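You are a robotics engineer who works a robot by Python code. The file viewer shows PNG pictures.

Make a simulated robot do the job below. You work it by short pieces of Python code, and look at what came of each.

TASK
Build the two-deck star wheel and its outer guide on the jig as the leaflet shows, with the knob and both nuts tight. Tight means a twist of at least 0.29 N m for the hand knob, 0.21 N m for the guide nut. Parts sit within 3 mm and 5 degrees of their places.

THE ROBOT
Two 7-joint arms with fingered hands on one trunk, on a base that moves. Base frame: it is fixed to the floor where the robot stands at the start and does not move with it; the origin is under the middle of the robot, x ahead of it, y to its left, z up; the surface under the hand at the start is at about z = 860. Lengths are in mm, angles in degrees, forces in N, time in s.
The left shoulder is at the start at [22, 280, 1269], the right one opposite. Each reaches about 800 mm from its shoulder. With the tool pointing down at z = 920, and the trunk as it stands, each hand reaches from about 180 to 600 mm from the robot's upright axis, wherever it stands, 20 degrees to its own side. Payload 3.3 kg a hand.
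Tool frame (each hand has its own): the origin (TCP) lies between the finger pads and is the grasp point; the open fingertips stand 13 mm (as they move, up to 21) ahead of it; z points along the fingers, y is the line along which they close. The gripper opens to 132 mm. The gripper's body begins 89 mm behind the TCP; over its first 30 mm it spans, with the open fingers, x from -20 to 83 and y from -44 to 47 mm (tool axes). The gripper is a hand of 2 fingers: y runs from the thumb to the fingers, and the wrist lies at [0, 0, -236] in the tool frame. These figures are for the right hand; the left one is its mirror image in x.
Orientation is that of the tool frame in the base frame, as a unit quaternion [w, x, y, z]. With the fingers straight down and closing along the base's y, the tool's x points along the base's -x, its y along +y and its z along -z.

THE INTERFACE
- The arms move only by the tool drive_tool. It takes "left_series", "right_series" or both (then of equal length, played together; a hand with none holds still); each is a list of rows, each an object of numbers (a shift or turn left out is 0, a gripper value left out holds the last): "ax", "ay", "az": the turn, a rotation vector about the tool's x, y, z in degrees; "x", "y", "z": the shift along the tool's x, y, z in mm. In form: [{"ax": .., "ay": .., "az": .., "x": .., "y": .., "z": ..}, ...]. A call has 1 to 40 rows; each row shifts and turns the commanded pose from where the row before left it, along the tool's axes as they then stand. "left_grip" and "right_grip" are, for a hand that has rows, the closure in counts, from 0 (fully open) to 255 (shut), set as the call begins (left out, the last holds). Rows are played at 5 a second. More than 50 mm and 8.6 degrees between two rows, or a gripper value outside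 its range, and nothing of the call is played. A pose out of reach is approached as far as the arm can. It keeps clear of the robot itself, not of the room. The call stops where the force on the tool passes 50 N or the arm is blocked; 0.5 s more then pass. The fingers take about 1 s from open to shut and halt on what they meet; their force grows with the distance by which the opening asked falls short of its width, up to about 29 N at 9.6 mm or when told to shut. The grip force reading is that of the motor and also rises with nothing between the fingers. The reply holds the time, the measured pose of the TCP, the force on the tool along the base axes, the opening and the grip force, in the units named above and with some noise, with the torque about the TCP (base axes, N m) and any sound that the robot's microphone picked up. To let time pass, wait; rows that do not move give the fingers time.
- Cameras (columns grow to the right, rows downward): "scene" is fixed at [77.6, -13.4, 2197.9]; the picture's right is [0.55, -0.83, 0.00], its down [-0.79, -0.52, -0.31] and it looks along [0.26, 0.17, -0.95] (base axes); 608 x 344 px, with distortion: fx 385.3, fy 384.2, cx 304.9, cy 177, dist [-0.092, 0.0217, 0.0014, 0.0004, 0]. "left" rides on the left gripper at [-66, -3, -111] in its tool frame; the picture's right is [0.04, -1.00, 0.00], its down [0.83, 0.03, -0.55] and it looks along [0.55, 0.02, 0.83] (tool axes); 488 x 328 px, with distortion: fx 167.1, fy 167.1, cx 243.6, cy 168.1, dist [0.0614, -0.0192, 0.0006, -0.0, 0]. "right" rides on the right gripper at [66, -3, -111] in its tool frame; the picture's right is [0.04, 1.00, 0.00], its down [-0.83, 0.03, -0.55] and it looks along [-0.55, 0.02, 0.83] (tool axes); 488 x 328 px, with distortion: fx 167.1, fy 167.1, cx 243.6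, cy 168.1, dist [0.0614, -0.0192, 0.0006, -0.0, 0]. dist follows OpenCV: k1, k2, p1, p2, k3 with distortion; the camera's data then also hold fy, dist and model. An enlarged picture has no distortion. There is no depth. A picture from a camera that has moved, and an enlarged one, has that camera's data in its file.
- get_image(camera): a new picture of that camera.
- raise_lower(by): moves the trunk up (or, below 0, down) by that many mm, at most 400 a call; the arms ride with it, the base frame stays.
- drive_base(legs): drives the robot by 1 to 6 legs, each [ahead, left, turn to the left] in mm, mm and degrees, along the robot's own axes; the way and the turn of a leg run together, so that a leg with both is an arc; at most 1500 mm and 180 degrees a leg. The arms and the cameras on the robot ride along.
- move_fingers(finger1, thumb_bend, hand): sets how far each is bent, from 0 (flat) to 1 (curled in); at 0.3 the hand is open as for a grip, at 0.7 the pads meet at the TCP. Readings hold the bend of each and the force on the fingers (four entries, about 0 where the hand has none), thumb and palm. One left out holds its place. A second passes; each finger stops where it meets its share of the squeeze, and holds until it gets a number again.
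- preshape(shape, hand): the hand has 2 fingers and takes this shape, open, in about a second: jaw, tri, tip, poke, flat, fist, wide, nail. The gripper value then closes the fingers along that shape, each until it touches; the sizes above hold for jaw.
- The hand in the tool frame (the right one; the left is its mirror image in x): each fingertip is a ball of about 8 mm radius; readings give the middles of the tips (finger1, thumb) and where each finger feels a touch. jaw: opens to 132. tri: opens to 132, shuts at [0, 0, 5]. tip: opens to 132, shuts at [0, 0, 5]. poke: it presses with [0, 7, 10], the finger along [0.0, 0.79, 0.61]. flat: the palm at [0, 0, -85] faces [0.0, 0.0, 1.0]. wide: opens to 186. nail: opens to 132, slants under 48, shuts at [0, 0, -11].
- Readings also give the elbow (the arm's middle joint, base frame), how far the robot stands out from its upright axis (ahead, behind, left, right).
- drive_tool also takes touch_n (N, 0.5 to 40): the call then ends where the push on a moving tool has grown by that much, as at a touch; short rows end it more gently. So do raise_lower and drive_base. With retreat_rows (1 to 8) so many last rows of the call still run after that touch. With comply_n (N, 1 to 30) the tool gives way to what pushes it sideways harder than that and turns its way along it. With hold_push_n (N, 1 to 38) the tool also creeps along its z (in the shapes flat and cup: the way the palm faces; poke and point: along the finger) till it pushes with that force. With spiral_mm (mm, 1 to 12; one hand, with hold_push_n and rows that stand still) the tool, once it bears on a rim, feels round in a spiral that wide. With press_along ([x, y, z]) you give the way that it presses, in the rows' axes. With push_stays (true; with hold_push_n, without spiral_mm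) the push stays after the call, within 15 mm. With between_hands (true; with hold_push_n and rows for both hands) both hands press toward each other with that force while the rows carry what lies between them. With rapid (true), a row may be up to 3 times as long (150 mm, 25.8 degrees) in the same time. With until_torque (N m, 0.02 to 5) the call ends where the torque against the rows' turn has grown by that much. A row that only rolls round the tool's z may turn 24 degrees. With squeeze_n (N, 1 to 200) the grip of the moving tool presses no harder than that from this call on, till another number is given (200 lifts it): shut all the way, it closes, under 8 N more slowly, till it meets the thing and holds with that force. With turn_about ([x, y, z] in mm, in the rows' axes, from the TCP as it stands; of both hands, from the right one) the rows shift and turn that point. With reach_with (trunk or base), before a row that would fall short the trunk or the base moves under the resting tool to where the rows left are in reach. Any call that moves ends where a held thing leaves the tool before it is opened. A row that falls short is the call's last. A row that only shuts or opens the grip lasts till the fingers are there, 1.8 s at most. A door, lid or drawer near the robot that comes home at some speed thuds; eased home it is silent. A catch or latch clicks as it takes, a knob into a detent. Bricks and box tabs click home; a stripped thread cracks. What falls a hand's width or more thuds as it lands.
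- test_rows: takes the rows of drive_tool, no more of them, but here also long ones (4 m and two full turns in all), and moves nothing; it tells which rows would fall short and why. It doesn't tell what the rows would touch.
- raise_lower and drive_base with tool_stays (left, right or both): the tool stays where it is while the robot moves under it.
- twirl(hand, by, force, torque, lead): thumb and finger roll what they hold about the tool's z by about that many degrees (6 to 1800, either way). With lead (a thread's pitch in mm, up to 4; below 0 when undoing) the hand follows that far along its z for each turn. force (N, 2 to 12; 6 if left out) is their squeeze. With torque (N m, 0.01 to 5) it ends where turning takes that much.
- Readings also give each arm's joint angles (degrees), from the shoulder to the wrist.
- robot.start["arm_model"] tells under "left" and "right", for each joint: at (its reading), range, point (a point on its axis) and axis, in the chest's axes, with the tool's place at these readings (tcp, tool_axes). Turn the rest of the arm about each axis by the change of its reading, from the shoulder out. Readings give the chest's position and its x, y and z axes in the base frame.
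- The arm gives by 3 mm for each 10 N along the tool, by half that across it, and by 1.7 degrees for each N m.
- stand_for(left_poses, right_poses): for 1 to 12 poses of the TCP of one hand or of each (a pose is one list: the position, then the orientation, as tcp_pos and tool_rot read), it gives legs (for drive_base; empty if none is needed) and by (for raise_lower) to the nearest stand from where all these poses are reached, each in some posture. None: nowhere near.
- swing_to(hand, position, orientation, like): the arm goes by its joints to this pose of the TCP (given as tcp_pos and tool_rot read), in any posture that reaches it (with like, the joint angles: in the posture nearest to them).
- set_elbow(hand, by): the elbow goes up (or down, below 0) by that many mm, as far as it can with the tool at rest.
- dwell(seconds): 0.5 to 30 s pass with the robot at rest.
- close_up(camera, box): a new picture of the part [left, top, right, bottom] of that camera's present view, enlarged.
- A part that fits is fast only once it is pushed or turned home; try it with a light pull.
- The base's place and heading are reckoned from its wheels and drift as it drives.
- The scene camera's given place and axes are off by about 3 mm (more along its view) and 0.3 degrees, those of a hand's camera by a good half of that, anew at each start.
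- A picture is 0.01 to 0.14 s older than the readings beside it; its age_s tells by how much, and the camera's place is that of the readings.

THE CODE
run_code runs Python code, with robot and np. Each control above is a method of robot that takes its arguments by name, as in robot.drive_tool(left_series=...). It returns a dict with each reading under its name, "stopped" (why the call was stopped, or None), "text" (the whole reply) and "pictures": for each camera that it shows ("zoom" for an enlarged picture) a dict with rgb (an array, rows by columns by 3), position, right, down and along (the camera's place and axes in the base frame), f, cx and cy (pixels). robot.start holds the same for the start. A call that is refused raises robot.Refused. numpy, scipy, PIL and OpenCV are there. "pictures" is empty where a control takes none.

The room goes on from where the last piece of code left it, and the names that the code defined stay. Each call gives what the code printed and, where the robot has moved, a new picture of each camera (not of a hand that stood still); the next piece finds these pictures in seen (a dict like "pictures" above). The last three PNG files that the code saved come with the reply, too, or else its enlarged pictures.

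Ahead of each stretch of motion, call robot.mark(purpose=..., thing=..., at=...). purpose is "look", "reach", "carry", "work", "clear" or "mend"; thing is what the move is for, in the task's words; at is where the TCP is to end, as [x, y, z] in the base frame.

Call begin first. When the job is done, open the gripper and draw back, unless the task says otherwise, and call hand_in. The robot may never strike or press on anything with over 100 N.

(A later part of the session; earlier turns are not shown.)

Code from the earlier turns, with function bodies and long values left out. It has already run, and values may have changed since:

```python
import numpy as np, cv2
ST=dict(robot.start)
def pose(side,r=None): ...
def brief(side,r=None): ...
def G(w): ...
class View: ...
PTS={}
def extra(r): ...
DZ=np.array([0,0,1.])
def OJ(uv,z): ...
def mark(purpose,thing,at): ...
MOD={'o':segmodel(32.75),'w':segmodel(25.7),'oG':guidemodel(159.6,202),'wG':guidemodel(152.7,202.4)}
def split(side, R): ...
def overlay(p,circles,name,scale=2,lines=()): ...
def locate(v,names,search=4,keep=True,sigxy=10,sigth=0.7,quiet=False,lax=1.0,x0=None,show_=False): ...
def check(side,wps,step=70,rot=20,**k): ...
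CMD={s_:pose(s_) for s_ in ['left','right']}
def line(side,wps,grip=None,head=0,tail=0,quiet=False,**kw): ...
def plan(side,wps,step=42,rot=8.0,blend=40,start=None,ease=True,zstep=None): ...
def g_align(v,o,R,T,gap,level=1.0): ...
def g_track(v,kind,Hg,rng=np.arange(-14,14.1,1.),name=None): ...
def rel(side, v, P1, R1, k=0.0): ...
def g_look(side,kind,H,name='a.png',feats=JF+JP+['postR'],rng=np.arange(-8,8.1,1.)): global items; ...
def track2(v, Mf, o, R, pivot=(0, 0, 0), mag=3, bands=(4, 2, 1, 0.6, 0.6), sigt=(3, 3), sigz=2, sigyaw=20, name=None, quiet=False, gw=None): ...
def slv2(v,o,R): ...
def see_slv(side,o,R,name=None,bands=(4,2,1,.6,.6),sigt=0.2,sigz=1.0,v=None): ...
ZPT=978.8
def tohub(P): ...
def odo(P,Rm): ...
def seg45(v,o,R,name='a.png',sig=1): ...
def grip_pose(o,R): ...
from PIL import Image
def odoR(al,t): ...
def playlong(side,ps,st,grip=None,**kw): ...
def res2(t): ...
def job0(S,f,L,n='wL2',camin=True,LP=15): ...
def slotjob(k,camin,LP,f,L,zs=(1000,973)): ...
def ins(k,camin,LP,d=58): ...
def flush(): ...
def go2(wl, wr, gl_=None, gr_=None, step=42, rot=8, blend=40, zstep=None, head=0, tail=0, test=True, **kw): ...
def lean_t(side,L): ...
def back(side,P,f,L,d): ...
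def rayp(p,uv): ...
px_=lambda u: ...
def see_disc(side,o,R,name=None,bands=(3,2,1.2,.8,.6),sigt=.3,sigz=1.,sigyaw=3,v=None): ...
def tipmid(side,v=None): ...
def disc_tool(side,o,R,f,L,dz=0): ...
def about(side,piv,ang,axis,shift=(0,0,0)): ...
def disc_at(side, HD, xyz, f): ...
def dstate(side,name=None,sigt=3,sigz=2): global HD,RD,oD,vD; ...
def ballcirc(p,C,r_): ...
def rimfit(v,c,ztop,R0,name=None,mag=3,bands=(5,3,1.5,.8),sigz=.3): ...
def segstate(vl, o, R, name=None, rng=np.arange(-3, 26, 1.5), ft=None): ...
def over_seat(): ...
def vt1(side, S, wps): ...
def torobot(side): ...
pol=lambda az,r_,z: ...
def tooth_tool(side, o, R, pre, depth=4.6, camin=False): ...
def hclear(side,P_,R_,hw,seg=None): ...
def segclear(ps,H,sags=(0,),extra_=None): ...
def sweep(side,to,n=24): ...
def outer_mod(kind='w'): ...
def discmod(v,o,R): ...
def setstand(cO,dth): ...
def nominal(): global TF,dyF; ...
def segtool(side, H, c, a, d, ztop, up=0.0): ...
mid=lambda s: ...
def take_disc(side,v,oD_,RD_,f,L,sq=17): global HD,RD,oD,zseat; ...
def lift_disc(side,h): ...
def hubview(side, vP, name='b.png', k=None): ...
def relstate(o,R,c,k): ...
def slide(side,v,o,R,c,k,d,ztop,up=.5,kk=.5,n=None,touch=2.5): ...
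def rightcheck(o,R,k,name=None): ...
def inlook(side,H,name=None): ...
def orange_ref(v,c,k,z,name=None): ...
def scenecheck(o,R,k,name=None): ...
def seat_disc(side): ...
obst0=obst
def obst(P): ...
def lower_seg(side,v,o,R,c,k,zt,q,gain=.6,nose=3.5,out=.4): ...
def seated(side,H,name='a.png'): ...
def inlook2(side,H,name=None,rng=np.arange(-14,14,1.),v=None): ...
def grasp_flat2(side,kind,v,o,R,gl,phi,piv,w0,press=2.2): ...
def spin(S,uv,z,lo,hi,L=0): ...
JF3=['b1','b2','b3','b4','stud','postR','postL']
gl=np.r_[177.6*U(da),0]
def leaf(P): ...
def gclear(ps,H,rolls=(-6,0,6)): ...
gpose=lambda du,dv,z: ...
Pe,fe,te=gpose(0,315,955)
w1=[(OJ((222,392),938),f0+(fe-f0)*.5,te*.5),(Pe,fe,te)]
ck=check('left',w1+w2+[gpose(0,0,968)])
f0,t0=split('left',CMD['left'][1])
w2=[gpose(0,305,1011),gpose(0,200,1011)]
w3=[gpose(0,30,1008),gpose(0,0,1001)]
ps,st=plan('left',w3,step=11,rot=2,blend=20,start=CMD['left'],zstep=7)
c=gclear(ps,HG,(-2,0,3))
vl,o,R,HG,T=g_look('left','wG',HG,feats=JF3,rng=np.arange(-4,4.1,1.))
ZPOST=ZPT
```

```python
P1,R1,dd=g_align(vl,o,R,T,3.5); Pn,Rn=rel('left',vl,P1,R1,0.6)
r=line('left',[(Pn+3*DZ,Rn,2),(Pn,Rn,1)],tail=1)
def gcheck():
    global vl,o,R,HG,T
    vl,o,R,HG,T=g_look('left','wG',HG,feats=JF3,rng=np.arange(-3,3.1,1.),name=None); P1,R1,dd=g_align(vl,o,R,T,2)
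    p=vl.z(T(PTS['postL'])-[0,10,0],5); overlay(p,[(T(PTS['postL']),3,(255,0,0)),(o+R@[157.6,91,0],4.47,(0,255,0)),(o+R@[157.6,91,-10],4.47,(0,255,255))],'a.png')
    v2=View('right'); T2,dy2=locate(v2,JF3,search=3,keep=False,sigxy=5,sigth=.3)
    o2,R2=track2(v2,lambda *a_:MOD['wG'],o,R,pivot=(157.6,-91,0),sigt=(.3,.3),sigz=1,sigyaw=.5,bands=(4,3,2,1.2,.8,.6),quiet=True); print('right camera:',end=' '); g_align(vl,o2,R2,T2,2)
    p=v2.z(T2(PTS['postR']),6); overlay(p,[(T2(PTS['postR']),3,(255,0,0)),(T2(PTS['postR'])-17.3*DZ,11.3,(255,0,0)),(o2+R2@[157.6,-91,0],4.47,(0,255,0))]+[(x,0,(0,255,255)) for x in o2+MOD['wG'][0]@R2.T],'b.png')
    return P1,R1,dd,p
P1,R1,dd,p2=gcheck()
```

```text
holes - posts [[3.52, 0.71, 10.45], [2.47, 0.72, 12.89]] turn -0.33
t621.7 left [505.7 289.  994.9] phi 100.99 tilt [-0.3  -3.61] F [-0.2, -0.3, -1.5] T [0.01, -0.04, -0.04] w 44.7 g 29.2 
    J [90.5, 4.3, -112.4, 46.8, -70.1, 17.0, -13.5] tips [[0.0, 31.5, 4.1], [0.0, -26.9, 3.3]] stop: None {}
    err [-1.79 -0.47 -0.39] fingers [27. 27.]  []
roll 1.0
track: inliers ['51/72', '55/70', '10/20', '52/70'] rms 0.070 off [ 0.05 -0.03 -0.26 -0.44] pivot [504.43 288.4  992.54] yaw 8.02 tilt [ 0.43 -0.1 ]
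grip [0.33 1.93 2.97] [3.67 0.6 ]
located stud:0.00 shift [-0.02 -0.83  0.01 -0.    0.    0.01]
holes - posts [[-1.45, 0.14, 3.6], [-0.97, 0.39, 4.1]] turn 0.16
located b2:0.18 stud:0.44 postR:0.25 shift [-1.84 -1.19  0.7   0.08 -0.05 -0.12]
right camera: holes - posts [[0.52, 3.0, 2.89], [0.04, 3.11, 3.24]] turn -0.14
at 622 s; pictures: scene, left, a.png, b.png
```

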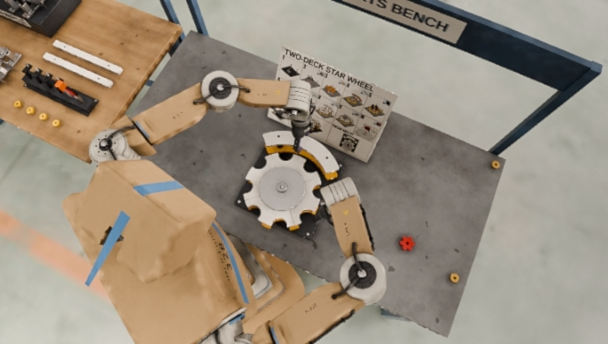

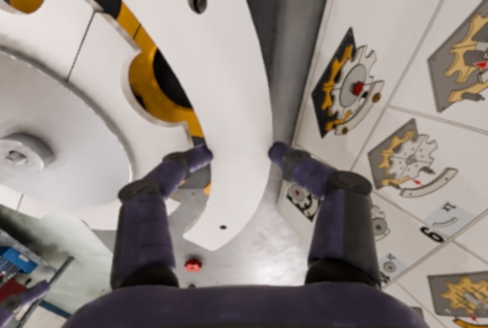

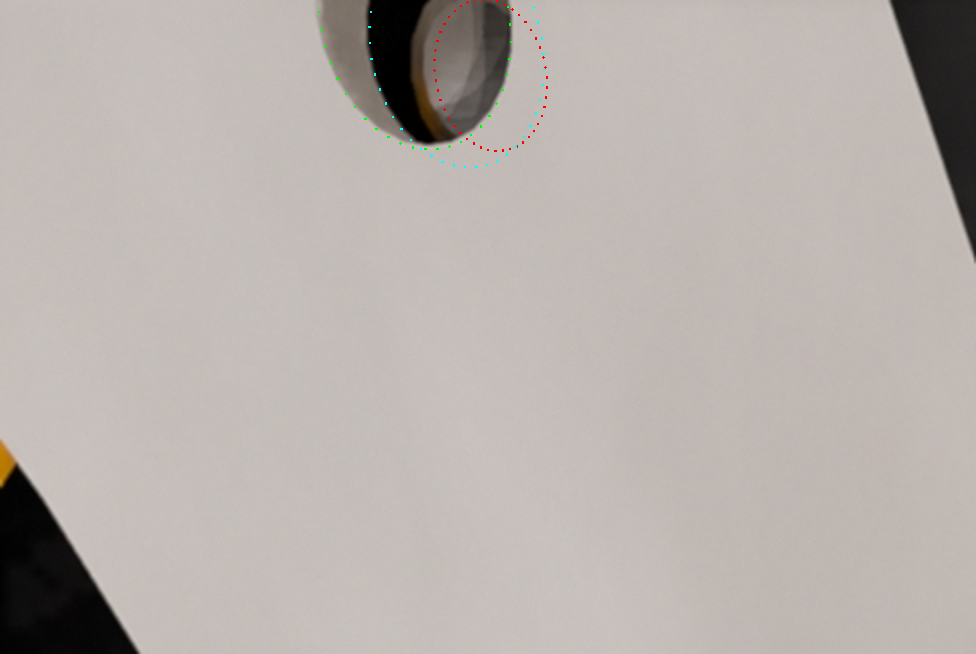

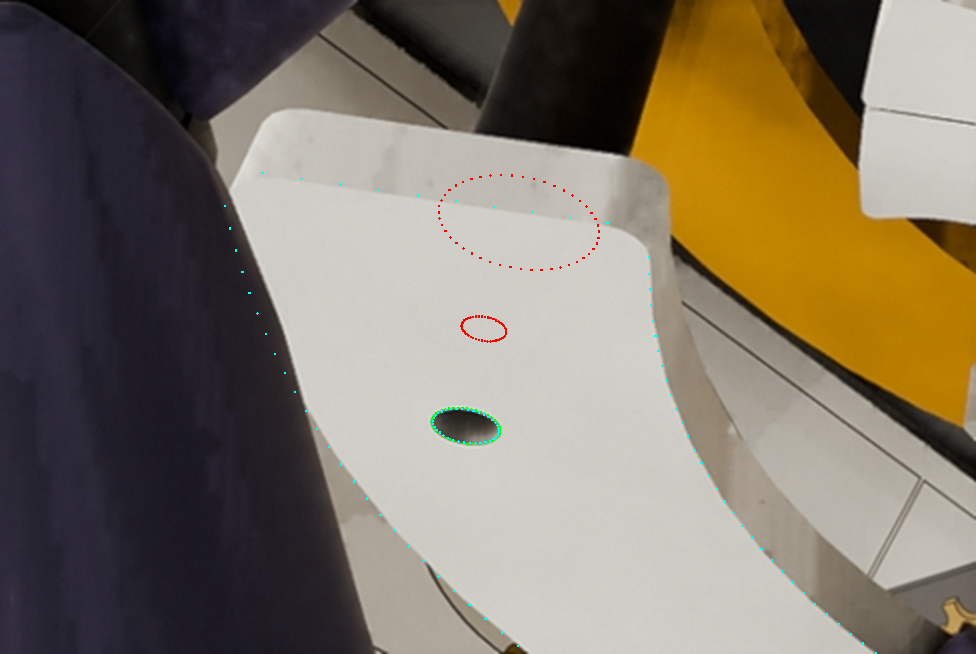

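```python
Pc,Rc=CMD['left']; Pn=Pc+np.array([0.3,0.1,0]); mark('work','white guide',vl.P-21*DZ)
r=line('left',[(Pn-2*DZ,Rc,1),(Pn-9*DZ,Rc,4),(Pn-23.5*DZ,Rc,6)],touch_n=3,tail=1)
vl,o,R,HG,T=g_look('left','wG',HG,feats=JF3,rng=np.arange(-8,8.1,1.),name='a.png'); P1,R1,dd=g_align(vl,o,R,T,2)
v2=View('right'); p=v2.z(T(PTS['postR']),4); Image.fromarray(p['rgb']).resize((976,656),Image.LANCZOS).save('b.png')
```

```text
t624.2 left [508.5 291.  978.7] phi 101.00 tilt [-0.47 -3.62] F [-1.3, -1.3, 0.3] T [0.01, 0.01, 0.04] w 44.7 g 28.6 
    J [88.5, 3.4, -113.7, 44.0, -68.3, 17.4, -14.6] tips [[0.0, 31.5, 4.1], [0.0, -26.9, 3.3]] stop: stopped in row 10 (left hand): the force on the tool changed by as much as was asked; the commanded pose now lies on the row's line, as far along as the tool got {}
    err [1.61 1.57 0.  ] fingers [27.6 26.5]  []
roll 0.0
track: inliers ['42/72', '59/70', '10/20', '51/70'] rms 0.068 off [-0.18 -0.06 -0.47 -0.49] pivot [505.98 289.64 976.12] yaw 8.26 tilt [0.56 0.09]
grip [0.31 2.03 2.63] [3.51 0.5 ]
located postR:0.00 shift [ 0.23  2.08 -0.03  0.   -0.    0.  ]
holes - posts [[0.28, -1.58, -12.44], [-0.05, -1.45, -12.45]] turn -0.10
at 624 s; pictures: scene, left, a.png, b.png
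```

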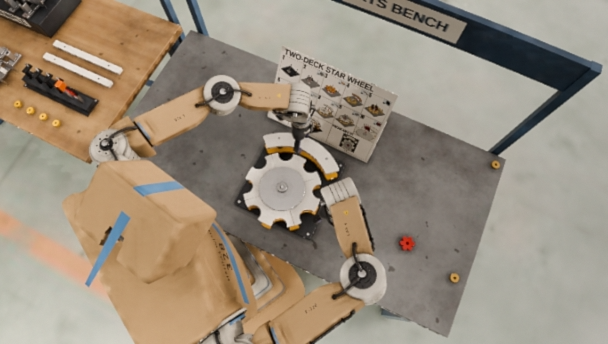

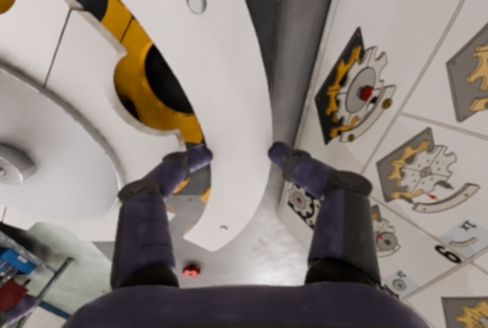

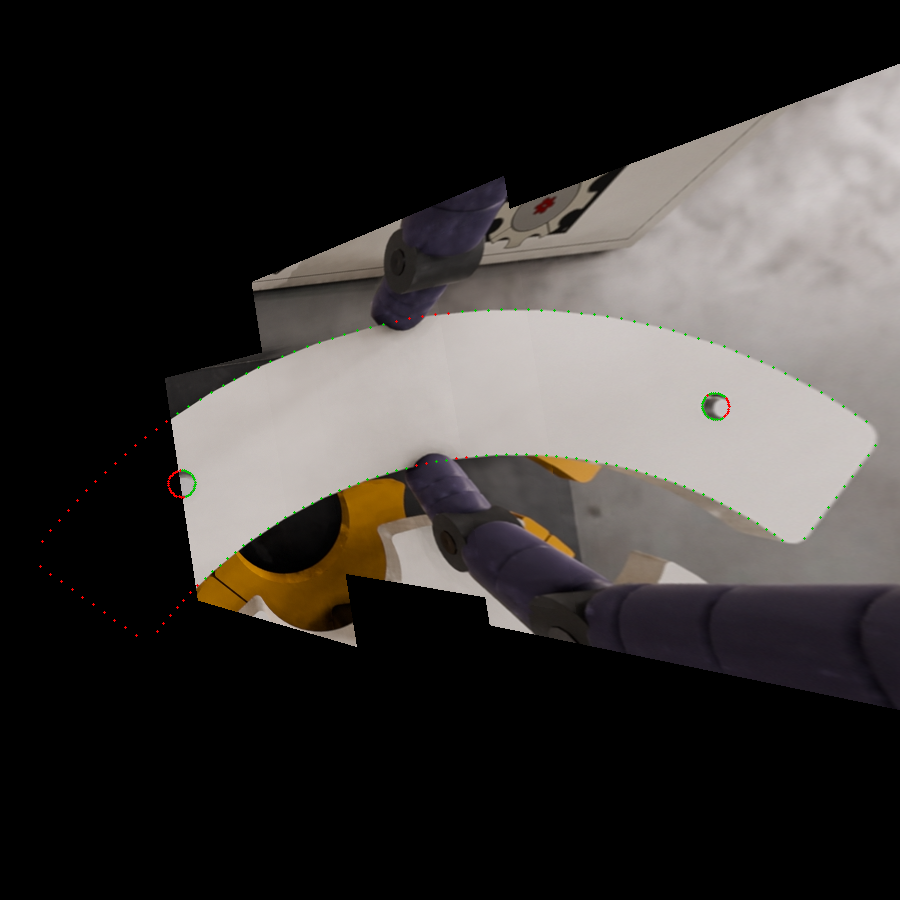

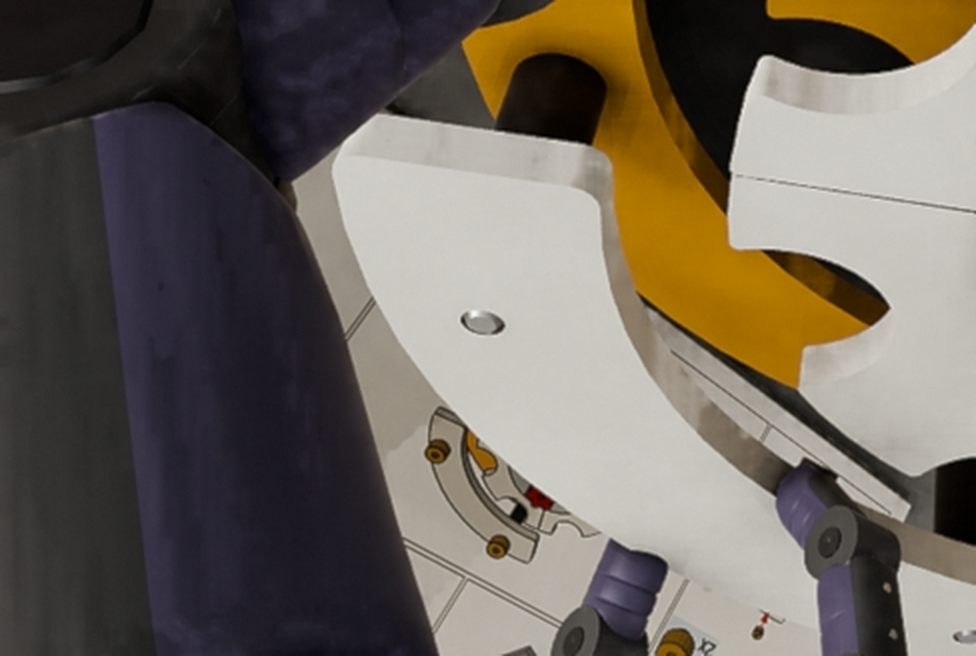

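```python
import inspect
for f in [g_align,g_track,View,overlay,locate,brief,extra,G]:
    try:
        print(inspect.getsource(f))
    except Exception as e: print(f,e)
P1,R1,dd,p=gcheck(); print(P1,pose('left')[0],CMD['left'][0],dd)
r=robot.get_image(camera='scene'); Image.fromarray(r['pictures']['scene']['rgb']).resize((1216,688),Image.LANCZOS).save('c.png')
```

```text
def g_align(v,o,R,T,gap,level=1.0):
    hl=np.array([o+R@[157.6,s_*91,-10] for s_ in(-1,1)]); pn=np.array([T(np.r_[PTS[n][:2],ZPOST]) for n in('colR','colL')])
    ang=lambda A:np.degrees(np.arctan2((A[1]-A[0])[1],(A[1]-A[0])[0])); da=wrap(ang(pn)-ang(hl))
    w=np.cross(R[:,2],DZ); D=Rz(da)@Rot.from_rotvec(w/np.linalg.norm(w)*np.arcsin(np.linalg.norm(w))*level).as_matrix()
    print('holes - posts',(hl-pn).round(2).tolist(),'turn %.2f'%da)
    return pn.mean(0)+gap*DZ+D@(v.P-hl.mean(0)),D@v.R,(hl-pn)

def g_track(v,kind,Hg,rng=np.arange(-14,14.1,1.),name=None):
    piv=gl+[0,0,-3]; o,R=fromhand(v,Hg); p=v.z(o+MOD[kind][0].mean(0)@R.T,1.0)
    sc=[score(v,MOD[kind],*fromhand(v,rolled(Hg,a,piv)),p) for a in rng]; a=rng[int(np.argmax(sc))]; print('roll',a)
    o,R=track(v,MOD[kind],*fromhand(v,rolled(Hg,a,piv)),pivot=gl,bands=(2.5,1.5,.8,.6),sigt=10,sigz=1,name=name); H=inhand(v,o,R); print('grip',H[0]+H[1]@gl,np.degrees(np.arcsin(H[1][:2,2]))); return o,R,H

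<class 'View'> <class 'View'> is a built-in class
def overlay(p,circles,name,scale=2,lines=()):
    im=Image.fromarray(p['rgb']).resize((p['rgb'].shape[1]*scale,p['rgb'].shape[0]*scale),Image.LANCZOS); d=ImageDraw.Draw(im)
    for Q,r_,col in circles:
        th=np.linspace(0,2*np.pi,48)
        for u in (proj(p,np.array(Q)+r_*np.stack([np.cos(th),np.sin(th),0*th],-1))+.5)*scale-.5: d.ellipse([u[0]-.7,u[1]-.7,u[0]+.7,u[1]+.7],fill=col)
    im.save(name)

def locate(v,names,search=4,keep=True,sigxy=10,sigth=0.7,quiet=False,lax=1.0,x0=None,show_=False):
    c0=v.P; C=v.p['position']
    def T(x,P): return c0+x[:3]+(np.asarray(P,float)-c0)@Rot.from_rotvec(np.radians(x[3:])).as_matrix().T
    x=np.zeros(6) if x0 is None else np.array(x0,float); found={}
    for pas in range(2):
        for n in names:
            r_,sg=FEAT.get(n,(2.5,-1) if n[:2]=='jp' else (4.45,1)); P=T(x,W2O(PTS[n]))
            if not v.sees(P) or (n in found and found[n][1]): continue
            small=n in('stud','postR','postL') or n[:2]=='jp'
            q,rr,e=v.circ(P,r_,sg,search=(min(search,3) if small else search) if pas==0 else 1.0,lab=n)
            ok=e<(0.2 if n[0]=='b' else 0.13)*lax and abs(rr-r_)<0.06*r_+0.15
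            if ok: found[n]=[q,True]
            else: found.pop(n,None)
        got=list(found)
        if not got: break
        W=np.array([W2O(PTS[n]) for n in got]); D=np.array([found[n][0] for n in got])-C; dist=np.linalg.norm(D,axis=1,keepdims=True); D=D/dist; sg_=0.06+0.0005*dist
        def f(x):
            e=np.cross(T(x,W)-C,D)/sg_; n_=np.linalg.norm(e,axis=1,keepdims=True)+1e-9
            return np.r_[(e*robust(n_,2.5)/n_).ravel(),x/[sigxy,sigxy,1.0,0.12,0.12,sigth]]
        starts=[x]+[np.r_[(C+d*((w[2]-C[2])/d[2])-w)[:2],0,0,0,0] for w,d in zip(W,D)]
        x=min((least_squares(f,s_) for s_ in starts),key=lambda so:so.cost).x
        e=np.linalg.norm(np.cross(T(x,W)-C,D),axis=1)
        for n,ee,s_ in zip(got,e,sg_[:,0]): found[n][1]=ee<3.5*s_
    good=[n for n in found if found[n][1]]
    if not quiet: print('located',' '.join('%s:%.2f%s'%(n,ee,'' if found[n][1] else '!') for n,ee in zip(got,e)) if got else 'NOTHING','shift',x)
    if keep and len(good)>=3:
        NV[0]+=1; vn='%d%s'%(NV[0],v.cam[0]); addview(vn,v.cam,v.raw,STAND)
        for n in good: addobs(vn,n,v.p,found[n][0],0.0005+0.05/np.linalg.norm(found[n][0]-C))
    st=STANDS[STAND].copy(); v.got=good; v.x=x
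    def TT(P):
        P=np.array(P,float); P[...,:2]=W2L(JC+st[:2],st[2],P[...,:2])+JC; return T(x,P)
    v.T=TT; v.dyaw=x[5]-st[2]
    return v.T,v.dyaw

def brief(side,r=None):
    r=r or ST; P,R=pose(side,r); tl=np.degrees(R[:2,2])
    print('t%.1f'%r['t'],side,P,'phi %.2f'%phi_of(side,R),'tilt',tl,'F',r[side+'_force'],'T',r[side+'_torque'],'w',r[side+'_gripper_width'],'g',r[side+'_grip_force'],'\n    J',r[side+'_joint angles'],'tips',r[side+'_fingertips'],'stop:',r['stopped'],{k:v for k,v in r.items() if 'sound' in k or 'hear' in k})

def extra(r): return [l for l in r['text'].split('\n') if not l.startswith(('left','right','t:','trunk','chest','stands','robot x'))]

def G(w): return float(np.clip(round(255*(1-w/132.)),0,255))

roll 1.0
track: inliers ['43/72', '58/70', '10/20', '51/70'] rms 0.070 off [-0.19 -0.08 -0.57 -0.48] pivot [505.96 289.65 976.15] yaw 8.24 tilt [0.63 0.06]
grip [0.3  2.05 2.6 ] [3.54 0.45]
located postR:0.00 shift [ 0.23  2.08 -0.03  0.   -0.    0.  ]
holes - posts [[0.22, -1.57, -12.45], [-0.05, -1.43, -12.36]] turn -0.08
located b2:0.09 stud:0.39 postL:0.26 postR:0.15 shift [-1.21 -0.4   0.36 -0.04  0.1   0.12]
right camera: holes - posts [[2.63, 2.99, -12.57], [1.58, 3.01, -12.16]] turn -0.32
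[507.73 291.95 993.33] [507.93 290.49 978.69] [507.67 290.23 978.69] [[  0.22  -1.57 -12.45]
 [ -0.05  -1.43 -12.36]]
at 624 s; pictures: a.png, b.png, c.png
```

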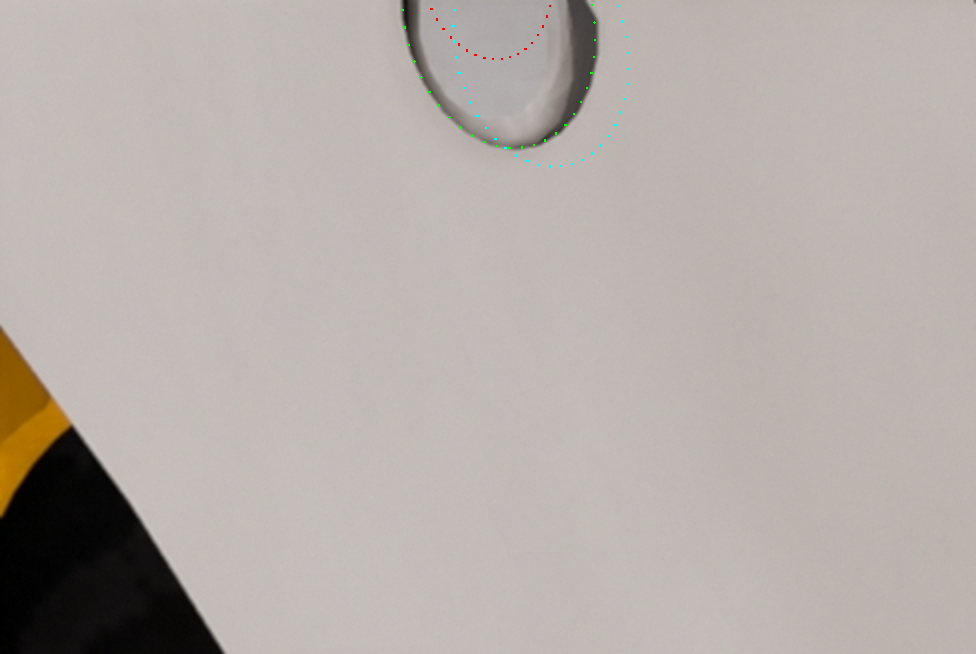

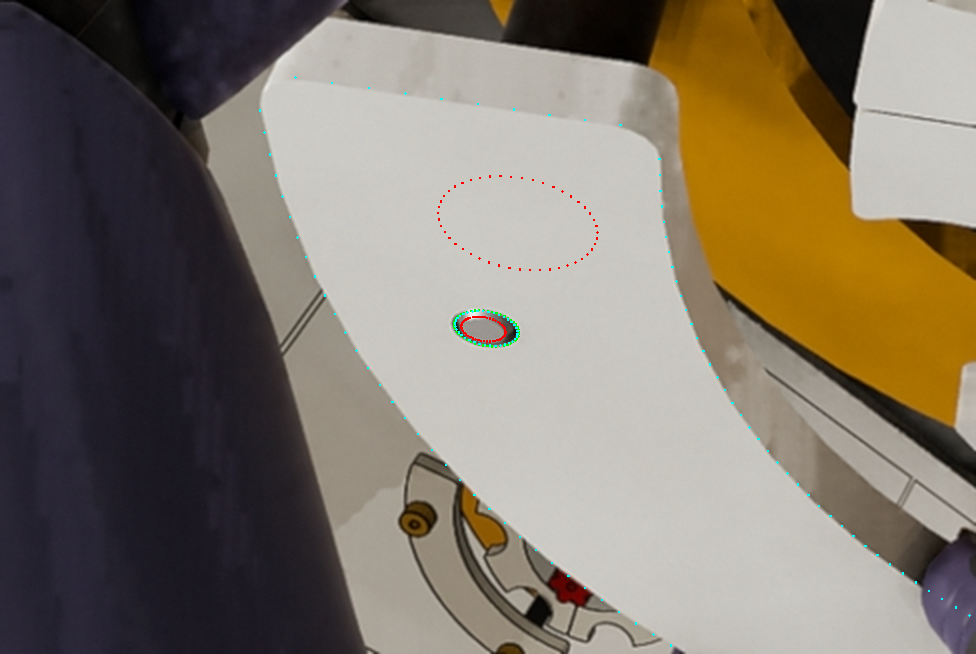

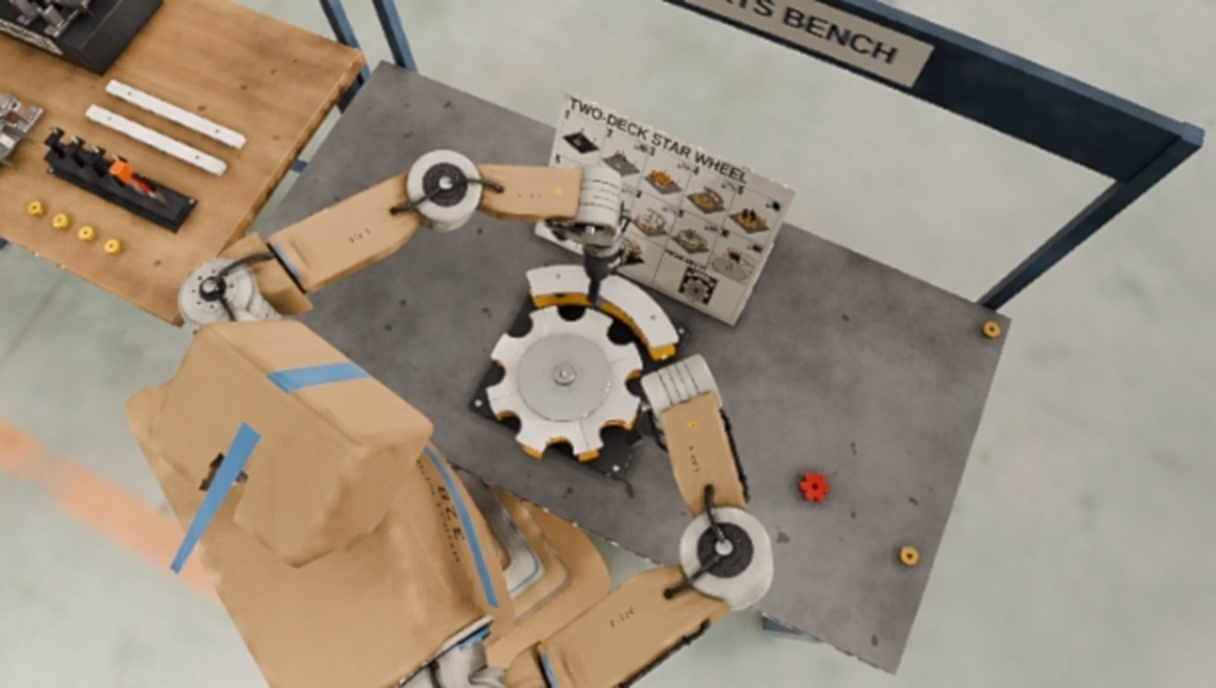

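```python
print(ST['left_force'],ST['left_torque'])
Pc,Rc=CMD['left']; Pm,Rm=pose('left')
mark('carry','white guide',Pc-5.5*DZ)
r=line('left',[(Pc+[0.2,0.2,-7.0],Rc,7)],touch_n=6)
print(r['text'][-600:])
```

```text
[-1.3, -1.3, 0.3] [0.01, 0.01, 0.04]
t625.7 left [508.5 290.9 978.5] phi 101.00 tilt [-0.47 -3.62] F [-0.7, -1.5, -0.1] T [0.01, -0.01, 0.05] w 44.8 g 29.2 
    J [88.4, 3.2, -113.7, 43.7, -68.3, 17.6, -14.7] tips [[0.0, 31.5, 4.1], [-1.1, -27.6, 4.5]] stop: stopped in row 5 (left hand): the force on the tool changed by as much as was asked; the commanded pose now lies on the row's line, as far along as the tool got {}
    err [0.82 0.67 0.04] fingers [28.8 27.1]  []
.4, -37.5, 4.9]]
right_joint angles: [96.8, 8.6, -105.5, 84.0, -70.6, 8.6, -6.6]
right_elbow: [166.8, -82.3, 1383.5]
left joints allow a turn about the tool's z of: [180.0, -220.0]
trunk travel left (down, up): [-639.0, 122.0]
robot x, y, heading: [-24.5, 303.8, -20.1]
stands out: [567.0, 310.0, 346.0, 362.0]
chest position: [-18.8, 301.4, 1357.1]
chest axes: [[0.9397, -0.3419, -0.007], [0.3419, 0.9397, 0.0001], [0.0065, -0.0025, 1.0]]
stopped in row 5 (left hand): the force on the tool changed by as much as was asked; the commanded pose now lies on the row's line, as far along as the tool got
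at 626 s; pictures: scene
```

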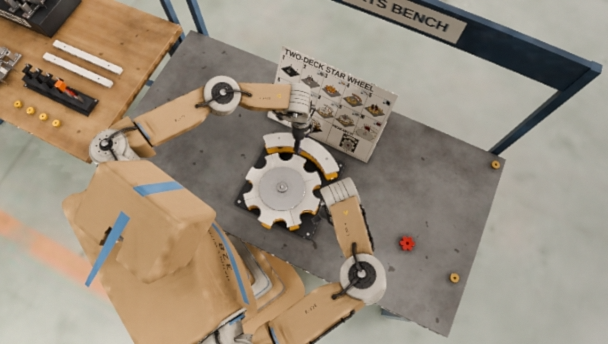

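```python
v2=View('right'); Pm,Rm=pose('left')
tips=[Pm+Rm@np.array(t) for t in ST['left_fingertips']]; print(tips,[tohub(t) for t in tips])
print({k:v for k,v in ST.items() if k.startswith('left')})
p=v2.z(tips[0],4); Image.fromarray(p['rgb']).resize((976,656),Image.LANCZOS).save('a.png')
p=v2.z(tips[1],4); Image.fromarray(p['rgb']).resize((976,656),Image.LANCZOS).save('b.png')
r=robot.get_image(camera='left'); Image.fromarray(r['pictures']['left']['rgb']).resize((976,656),Image.LANCZOS).save('c.png')
```

```text
[array([477.54, 284.67, 975.04]), array([535.35, 296.92, 973.39])] [array([148.82,  10.57, 975.04]), array([207.71,  15.38, 973.39])]
{'left_tcp_pos': [508.5, 290.9, 978.5], 'left_tool_rot': [0.027, 0.771, -0.636, 0.017], 'left_force': [-0.7, -1.5, -0.1], 'left_torque': [0.01, -0.01, 0.05], 'left_gripper_width': 44.8, 'left_grip_force': 29.2, 'left_shape': 'jaw', 'left_bend': [0.57, 0.57], 'left_finger forces': [28.8, 0.1, 0.0, 0.0, 27.1, 0.0], 'left_fingertips': [[0.0, 31.5, 4.1], [-1.1, -27.6, 4.5]], 'left_joint angles': [88.4, 3.2, -113.7, 43.7, -68.3, 17.6, -14.7], 'left_elbow': [361.4, 451.8, 1337.1], 'left_mean force': [-0.11, -0.26, 5.49], "left joints allow a turn about the tool's z of": [180.0, -220.0], 'left_touch': [[0.0, 25.9, 3.7], [0.3, -22.5, 3.6]]}
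at 626 s; pictures: a.png, b.png, c.png
```

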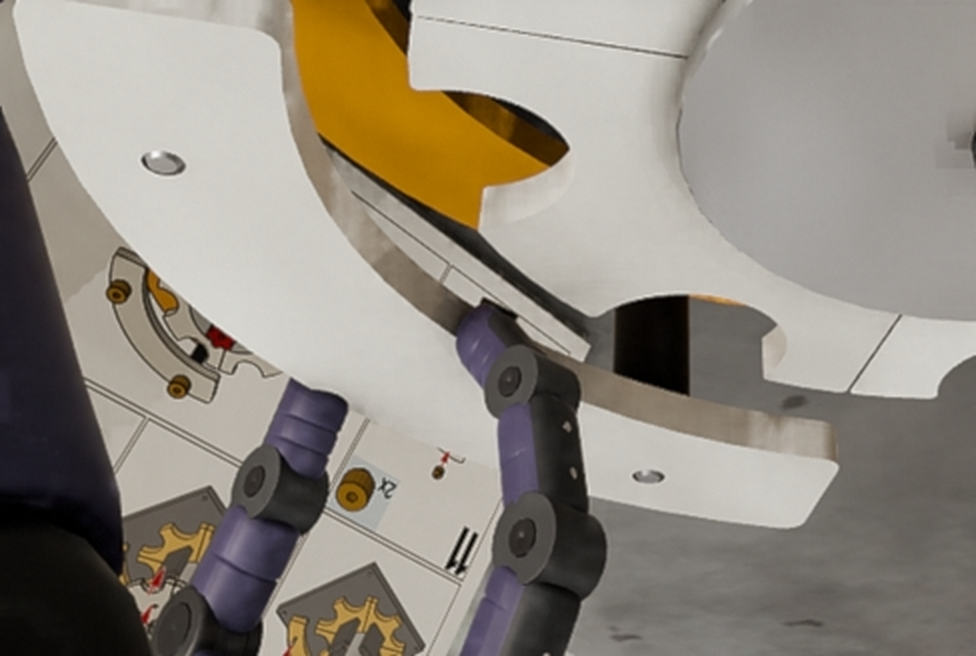

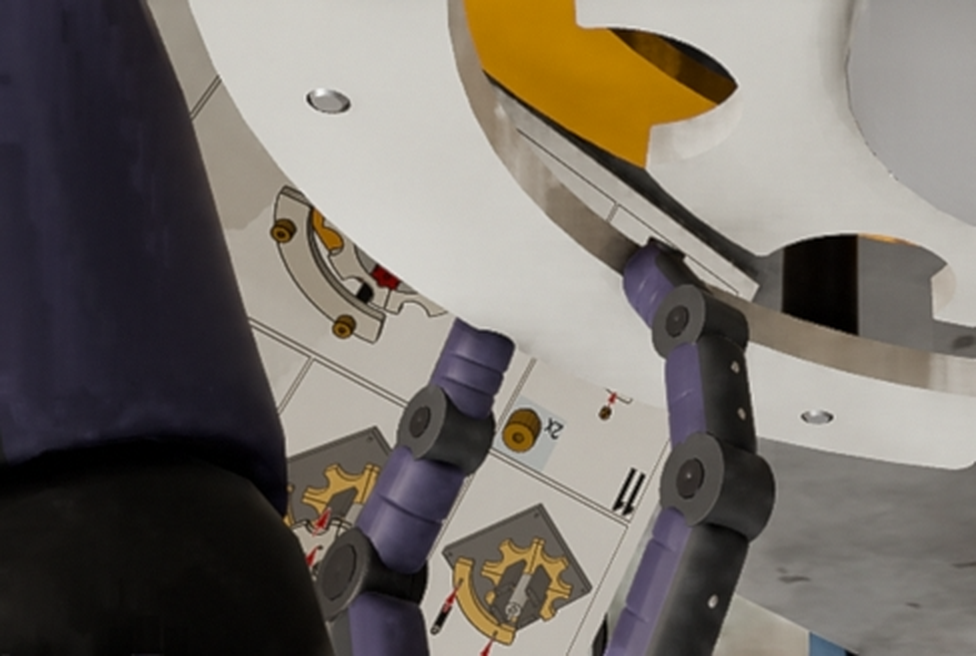

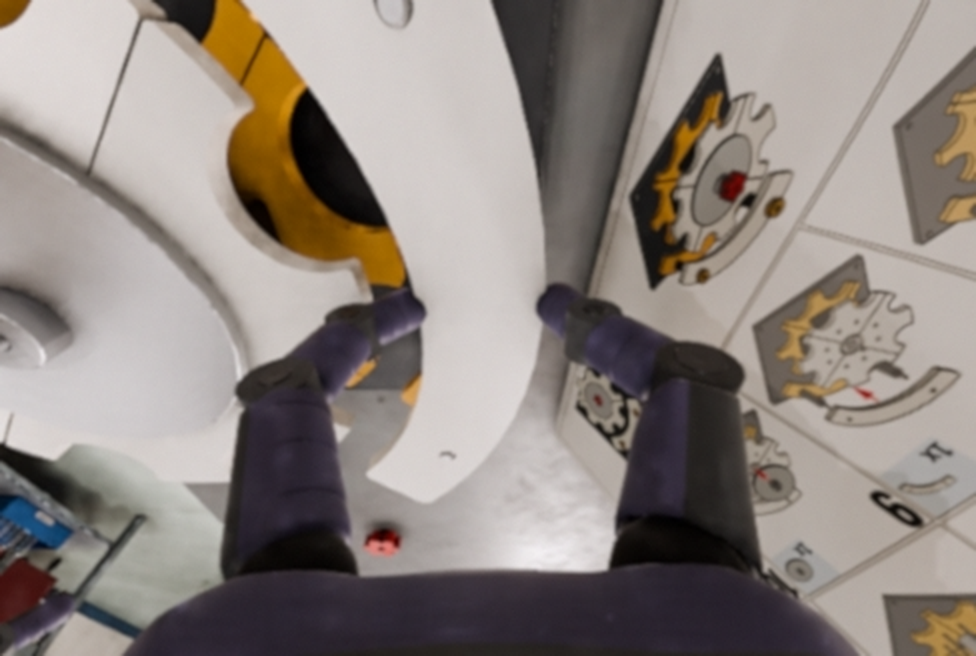

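```python
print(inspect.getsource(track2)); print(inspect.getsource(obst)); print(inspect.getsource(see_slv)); print({k:np.round(v,1) for k,v in PTS.items() if k[:3] in('pos','col','stu')},ZPOST)
import os; print(sorted(os.listdir('.')))
v2=View('right'); T2,dy2=locate(v2,['b1','b2','b3','b4','stud','postR','postL'],search=3,keep=False,sigxy=5,sigth=.3)
o2,R2=track2(v2,lambda *a_:MOD['wG'],o,R,pivot=(157.6,-91,0),sigt=(.3,.3),sigz=10,sigyaw=.5,bands=(4,3,2,1.2,.8,.6),quiet=False)
M=MOD['wG'][0]
p=v2.z(o2+R2@[140,-90,-5],5); overlay(p,[(x,0,(0,255,255)) for x in o2+M@R2.T]+[(x,0,(255,0,0)) for x in o2+(M-[0,0,10])@R2.T]+[(x,0,(0,255,0)) for x in o2+(M-[0,0,15])@R2.T],'a.png')
p=v2.z(o2+R2@[140,90,-5],6); overlay(p,[(x,0,(0,255,255)) for x in o2+M@R2.T]+[(x,0,(255,0,0)) for x in o2+(M-[0,0,10])@R2.T]+[(x,0,(0,255,0)) for x in o2+(M-[0,0,15])@R2.T],'b.png')
```

```text
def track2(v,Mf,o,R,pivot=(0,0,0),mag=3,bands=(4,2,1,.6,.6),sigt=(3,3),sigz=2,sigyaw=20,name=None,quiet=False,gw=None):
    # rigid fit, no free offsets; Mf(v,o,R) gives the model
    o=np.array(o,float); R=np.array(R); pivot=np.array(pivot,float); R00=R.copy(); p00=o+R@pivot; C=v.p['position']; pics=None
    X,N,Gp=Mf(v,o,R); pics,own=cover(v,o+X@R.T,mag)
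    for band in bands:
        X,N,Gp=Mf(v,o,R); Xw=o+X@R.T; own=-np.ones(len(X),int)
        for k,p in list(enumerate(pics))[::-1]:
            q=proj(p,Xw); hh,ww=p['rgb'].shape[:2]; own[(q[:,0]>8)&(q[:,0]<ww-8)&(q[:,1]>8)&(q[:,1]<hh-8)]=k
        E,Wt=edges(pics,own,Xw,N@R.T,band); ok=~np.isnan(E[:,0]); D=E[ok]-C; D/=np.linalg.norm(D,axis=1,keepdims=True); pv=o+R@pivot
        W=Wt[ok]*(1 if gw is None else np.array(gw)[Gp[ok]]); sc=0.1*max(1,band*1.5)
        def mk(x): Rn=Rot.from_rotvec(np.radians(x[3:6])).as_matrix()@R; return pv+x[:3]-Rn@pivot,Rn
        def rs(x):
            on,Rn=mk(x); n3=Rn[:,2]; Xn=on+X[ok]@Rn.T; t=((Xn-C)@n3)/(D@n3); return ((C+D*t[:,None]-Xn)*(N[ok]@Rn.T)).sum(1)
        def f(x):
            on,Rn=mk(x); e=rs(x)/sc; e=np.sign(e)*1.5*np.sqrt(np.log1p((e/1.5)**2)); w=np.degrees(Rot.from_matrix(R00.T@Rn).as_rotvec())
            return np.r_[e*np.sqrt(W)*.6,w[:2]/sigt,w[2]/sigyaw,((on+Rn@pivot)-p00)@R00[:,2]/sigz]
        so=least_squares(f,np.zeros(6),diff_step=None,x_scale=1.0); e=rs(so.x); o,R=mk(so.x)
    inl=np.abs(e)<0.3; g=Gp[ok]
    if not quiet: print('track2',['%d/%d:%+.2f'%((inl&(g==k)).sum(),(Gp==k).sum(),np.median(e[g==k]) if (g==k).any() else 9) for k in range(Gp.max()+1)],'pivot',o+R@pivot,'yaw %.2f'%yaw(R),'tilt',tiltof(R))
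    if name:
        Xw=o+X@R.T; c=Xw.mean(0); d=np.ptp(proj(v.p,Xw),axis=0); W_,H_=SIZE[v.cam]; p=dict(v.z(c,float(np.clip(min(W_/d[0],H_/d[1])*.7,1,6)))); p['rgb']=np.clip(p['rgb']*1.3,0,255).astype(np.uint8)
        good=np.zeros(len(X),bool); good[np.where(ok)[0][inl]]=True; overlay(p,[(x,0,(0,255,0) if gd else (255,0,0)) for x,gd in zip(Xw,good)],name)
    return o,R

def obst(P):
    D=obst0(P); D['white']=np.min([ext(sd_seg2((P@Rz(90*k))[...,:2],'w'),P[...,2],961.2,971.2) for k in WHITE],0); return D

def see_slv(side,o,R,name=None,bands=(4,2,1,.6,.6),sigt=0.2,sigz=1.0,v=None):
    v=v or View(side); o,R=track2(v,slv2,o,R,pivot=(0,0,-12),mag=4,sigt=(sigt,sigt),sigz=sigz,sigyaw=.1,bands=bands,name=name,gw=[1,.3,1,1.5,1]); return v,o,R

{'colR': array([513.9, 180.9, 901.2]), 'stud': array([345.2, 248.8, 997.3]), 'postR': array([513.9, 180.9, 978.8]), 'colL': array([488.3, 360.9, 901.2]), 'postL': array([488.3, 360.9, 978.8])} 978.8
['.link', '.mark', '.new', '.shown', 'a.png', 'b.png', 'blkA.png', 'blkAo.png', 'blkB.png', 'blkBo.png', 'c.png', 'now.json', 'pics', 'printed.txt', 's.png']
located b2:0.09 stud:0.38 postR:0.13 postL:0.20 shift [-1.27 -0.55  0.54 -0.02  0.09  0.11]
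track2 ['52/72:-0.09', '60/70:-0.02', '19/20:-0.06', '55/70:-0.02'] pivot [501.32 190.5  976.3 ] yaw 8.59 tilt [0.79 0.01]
at 626 s; pictures: a.png, b.png
```

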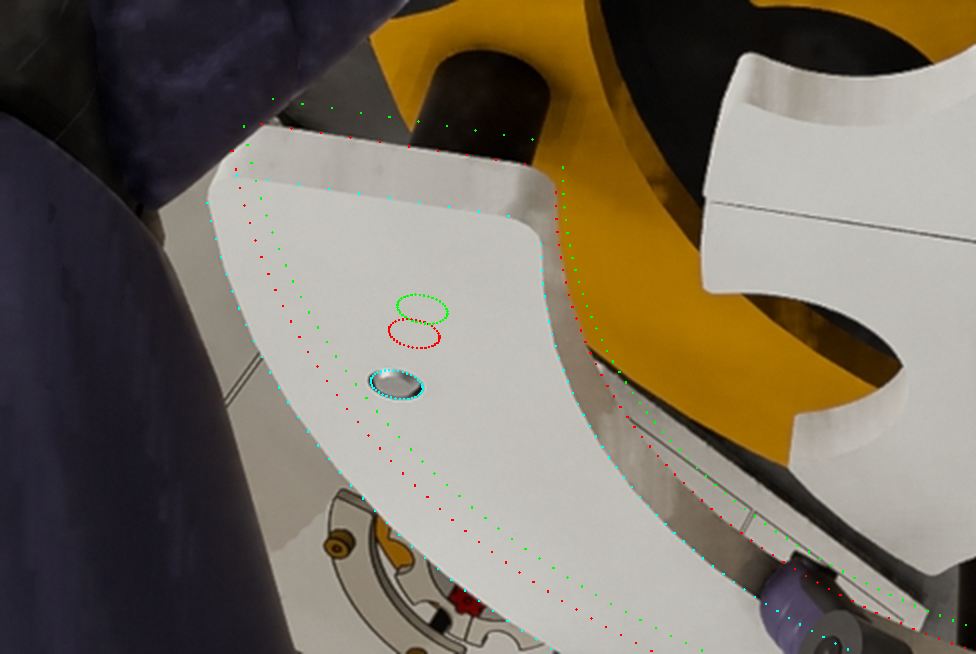

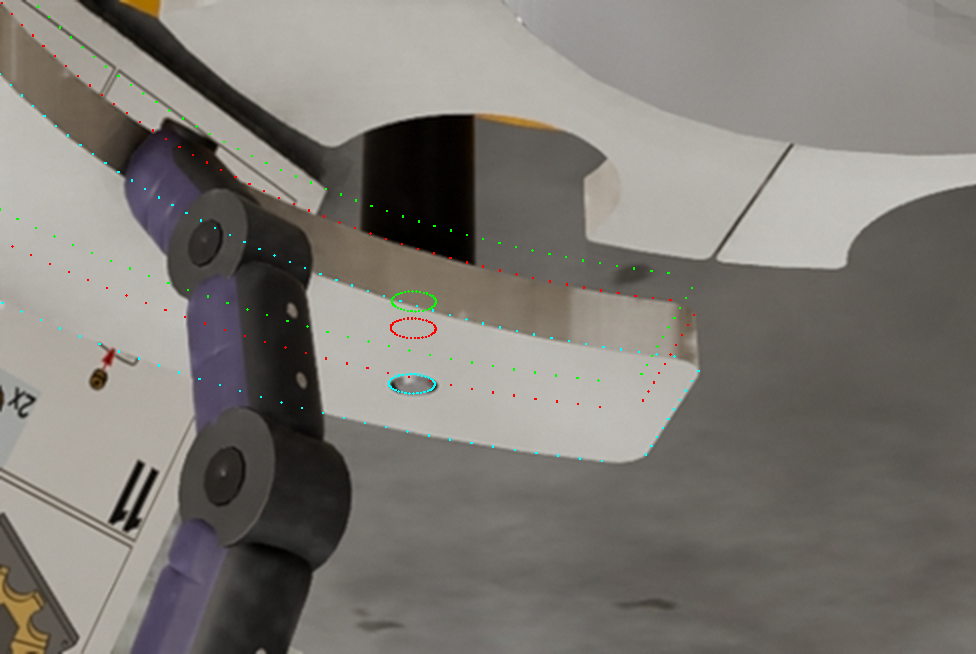

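```python
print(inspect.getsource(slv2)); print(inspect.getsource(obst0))
fs=sorted(os.listdir('pics'),key=lambda f:os.path.getmtime('pics/'+f)); print(len(fs),fs[-60:])
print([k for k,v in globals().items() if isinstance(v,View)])
```

```text
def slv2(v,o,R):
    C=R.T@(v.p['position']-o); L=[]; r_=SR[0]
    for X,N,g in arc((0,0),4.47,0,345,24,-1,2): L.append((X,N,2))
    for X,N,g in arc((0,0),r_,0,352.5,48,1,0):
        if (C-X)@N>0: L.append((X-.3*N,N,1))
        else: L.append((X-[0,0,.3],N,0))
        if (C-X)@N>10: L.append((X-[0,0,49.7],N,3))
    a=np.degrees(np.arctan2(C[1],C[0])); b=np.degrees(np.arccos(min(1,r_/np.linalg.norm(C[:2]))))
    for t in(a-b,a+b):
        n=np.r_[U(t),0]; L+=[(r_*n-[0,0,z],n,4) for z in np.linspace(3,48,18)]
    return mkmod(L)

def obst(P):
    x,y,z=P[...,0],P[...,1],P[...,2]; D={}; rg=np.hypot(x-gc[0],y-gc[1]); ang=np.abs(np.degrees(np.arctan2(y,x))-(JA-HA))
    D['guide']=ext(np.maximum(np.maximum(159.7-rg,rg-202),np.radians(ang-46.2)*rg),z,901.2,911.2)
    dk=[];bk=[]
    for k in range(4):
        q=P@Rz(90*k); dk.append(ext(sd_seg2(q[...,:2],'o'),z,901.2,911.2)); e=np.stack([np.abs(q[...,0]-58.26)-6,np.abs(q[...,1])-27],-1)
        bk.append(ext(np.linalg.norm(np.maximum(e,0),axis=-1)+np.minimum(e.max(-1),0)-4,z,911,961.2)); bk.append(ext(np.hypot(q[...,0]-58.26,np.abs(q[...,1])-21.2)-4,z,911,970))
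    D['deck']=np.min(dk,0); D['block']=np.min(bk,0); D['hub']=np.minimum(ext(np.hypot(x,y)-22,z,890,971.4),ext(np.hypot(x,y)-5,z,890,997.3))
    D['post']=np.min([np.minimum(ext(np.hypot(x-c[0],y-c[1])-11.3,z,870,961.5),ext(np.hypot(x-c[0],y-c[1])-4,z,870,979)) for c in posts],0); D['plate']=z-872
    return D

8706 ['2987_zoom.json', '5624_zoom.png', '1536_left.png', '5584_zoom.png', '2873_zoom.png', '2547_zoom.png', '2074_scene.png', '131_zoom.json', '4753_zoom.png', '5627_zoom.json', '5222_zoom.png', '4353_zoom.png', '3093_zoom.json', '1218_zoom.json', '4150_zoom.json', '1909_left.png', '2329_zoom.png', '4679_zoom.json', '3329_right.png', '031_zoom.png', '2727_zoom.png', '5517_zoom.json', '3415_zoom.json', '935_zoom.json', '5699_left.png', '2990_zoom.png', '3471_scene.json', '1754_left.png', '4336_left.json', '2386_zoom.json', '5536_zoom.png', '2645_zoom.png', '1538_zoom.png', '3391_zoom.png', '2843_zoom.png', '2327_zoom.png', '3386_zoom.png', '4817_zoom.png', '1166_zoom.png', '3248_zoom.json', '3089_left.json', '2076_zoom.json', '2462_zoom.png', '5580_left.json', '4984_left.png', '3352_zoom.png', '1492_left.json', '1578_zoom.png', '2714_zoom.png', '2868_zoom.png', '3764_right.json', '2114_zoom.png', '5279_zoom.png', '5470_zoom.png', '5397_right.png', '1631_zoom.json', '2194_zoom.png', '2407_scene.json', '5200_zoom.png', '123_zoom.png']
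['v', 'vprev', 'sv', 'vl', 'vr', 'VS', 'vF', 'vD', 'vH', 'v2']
at 626 s; pictures: none, as the robot has not moved
```

```python
import json,re
js=sorted([f for f in os.listdir('pics') if f.endswith('.json')],key=lambda f:int(f.split('_')[0])); print(len(js),js[-5:]); print(open('pics/'+js[-3]).read()[:900])
allp=sorted([f for f in os.listdir('pics') if f.endswith('.png')],key=lambda f:int(f.split('_')[0])); print(allp[-3:]); print([f for f in allp if 'zoom' not in f][-60:])
```

```text
4353 ['5710_zoom.json', '5711_zoom.json', '5712_zoom.json', '5713_zoom.json', '5714_zoom.json']
{"position": [298.1, 5.0, 1139.6], "right": [-0.9073, 0.4206, -0.0023], "down": [0.3249, 0.7042, 0.6312], "along": [0.2671, 0.5719, -0.7756], "f": 510.0, "cx": 326.8, "cy": -61.0, "age_s": 0.017}
['5712_zoom.png', '5713_zoom.png', '5714_zoom.png']
['5432_right.png', '5432_scene.png', '5432_left.png', '5435_right.png', '5440_left.png', '5449_left.png', '5449_right.png', '5449_scene.png', '5452_right.png', '5461_left.png', '5467_right.png', '5476_scene.png', '5476_left.png', '5476_right.png', '5508_left.png', '5508_scene.png', '5508_right.png', '5513_left.png', '5531_scene.png', '5531_left.png', '5531_right.png', '5542_right.png', '5558_left.png', '5564_scene.png', '5564_left.png', '5564_right.png', '5567_left.png', '5573_left.png', '5580_left.png', '5585_left.png', '5585_scene.png', '5585_right.png', '5589_left.png', '5595_right.png', '5595_left.png', '5595_scene.png', '5598_left.png', '5605_left.png', '5619_scene.png', '5619_left.png', '5619_right.png', '5622_left.png', '5637_right.png', '5651_right.png', '5651_left.png', '5651_scene.png', '5654_left.png', '5664_right.png', '5666_scene.png', '5666_left.png', '5666_right.png', '5667_left.png', '5678_right.png', '5692_scene.png', '5695_scene.png',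 '5695_left.png', '5695_right.png', '5696_right.png', '5699_left.png', '5700_right.png']
at 626 s; pictures: none, as the robot has not moved
```

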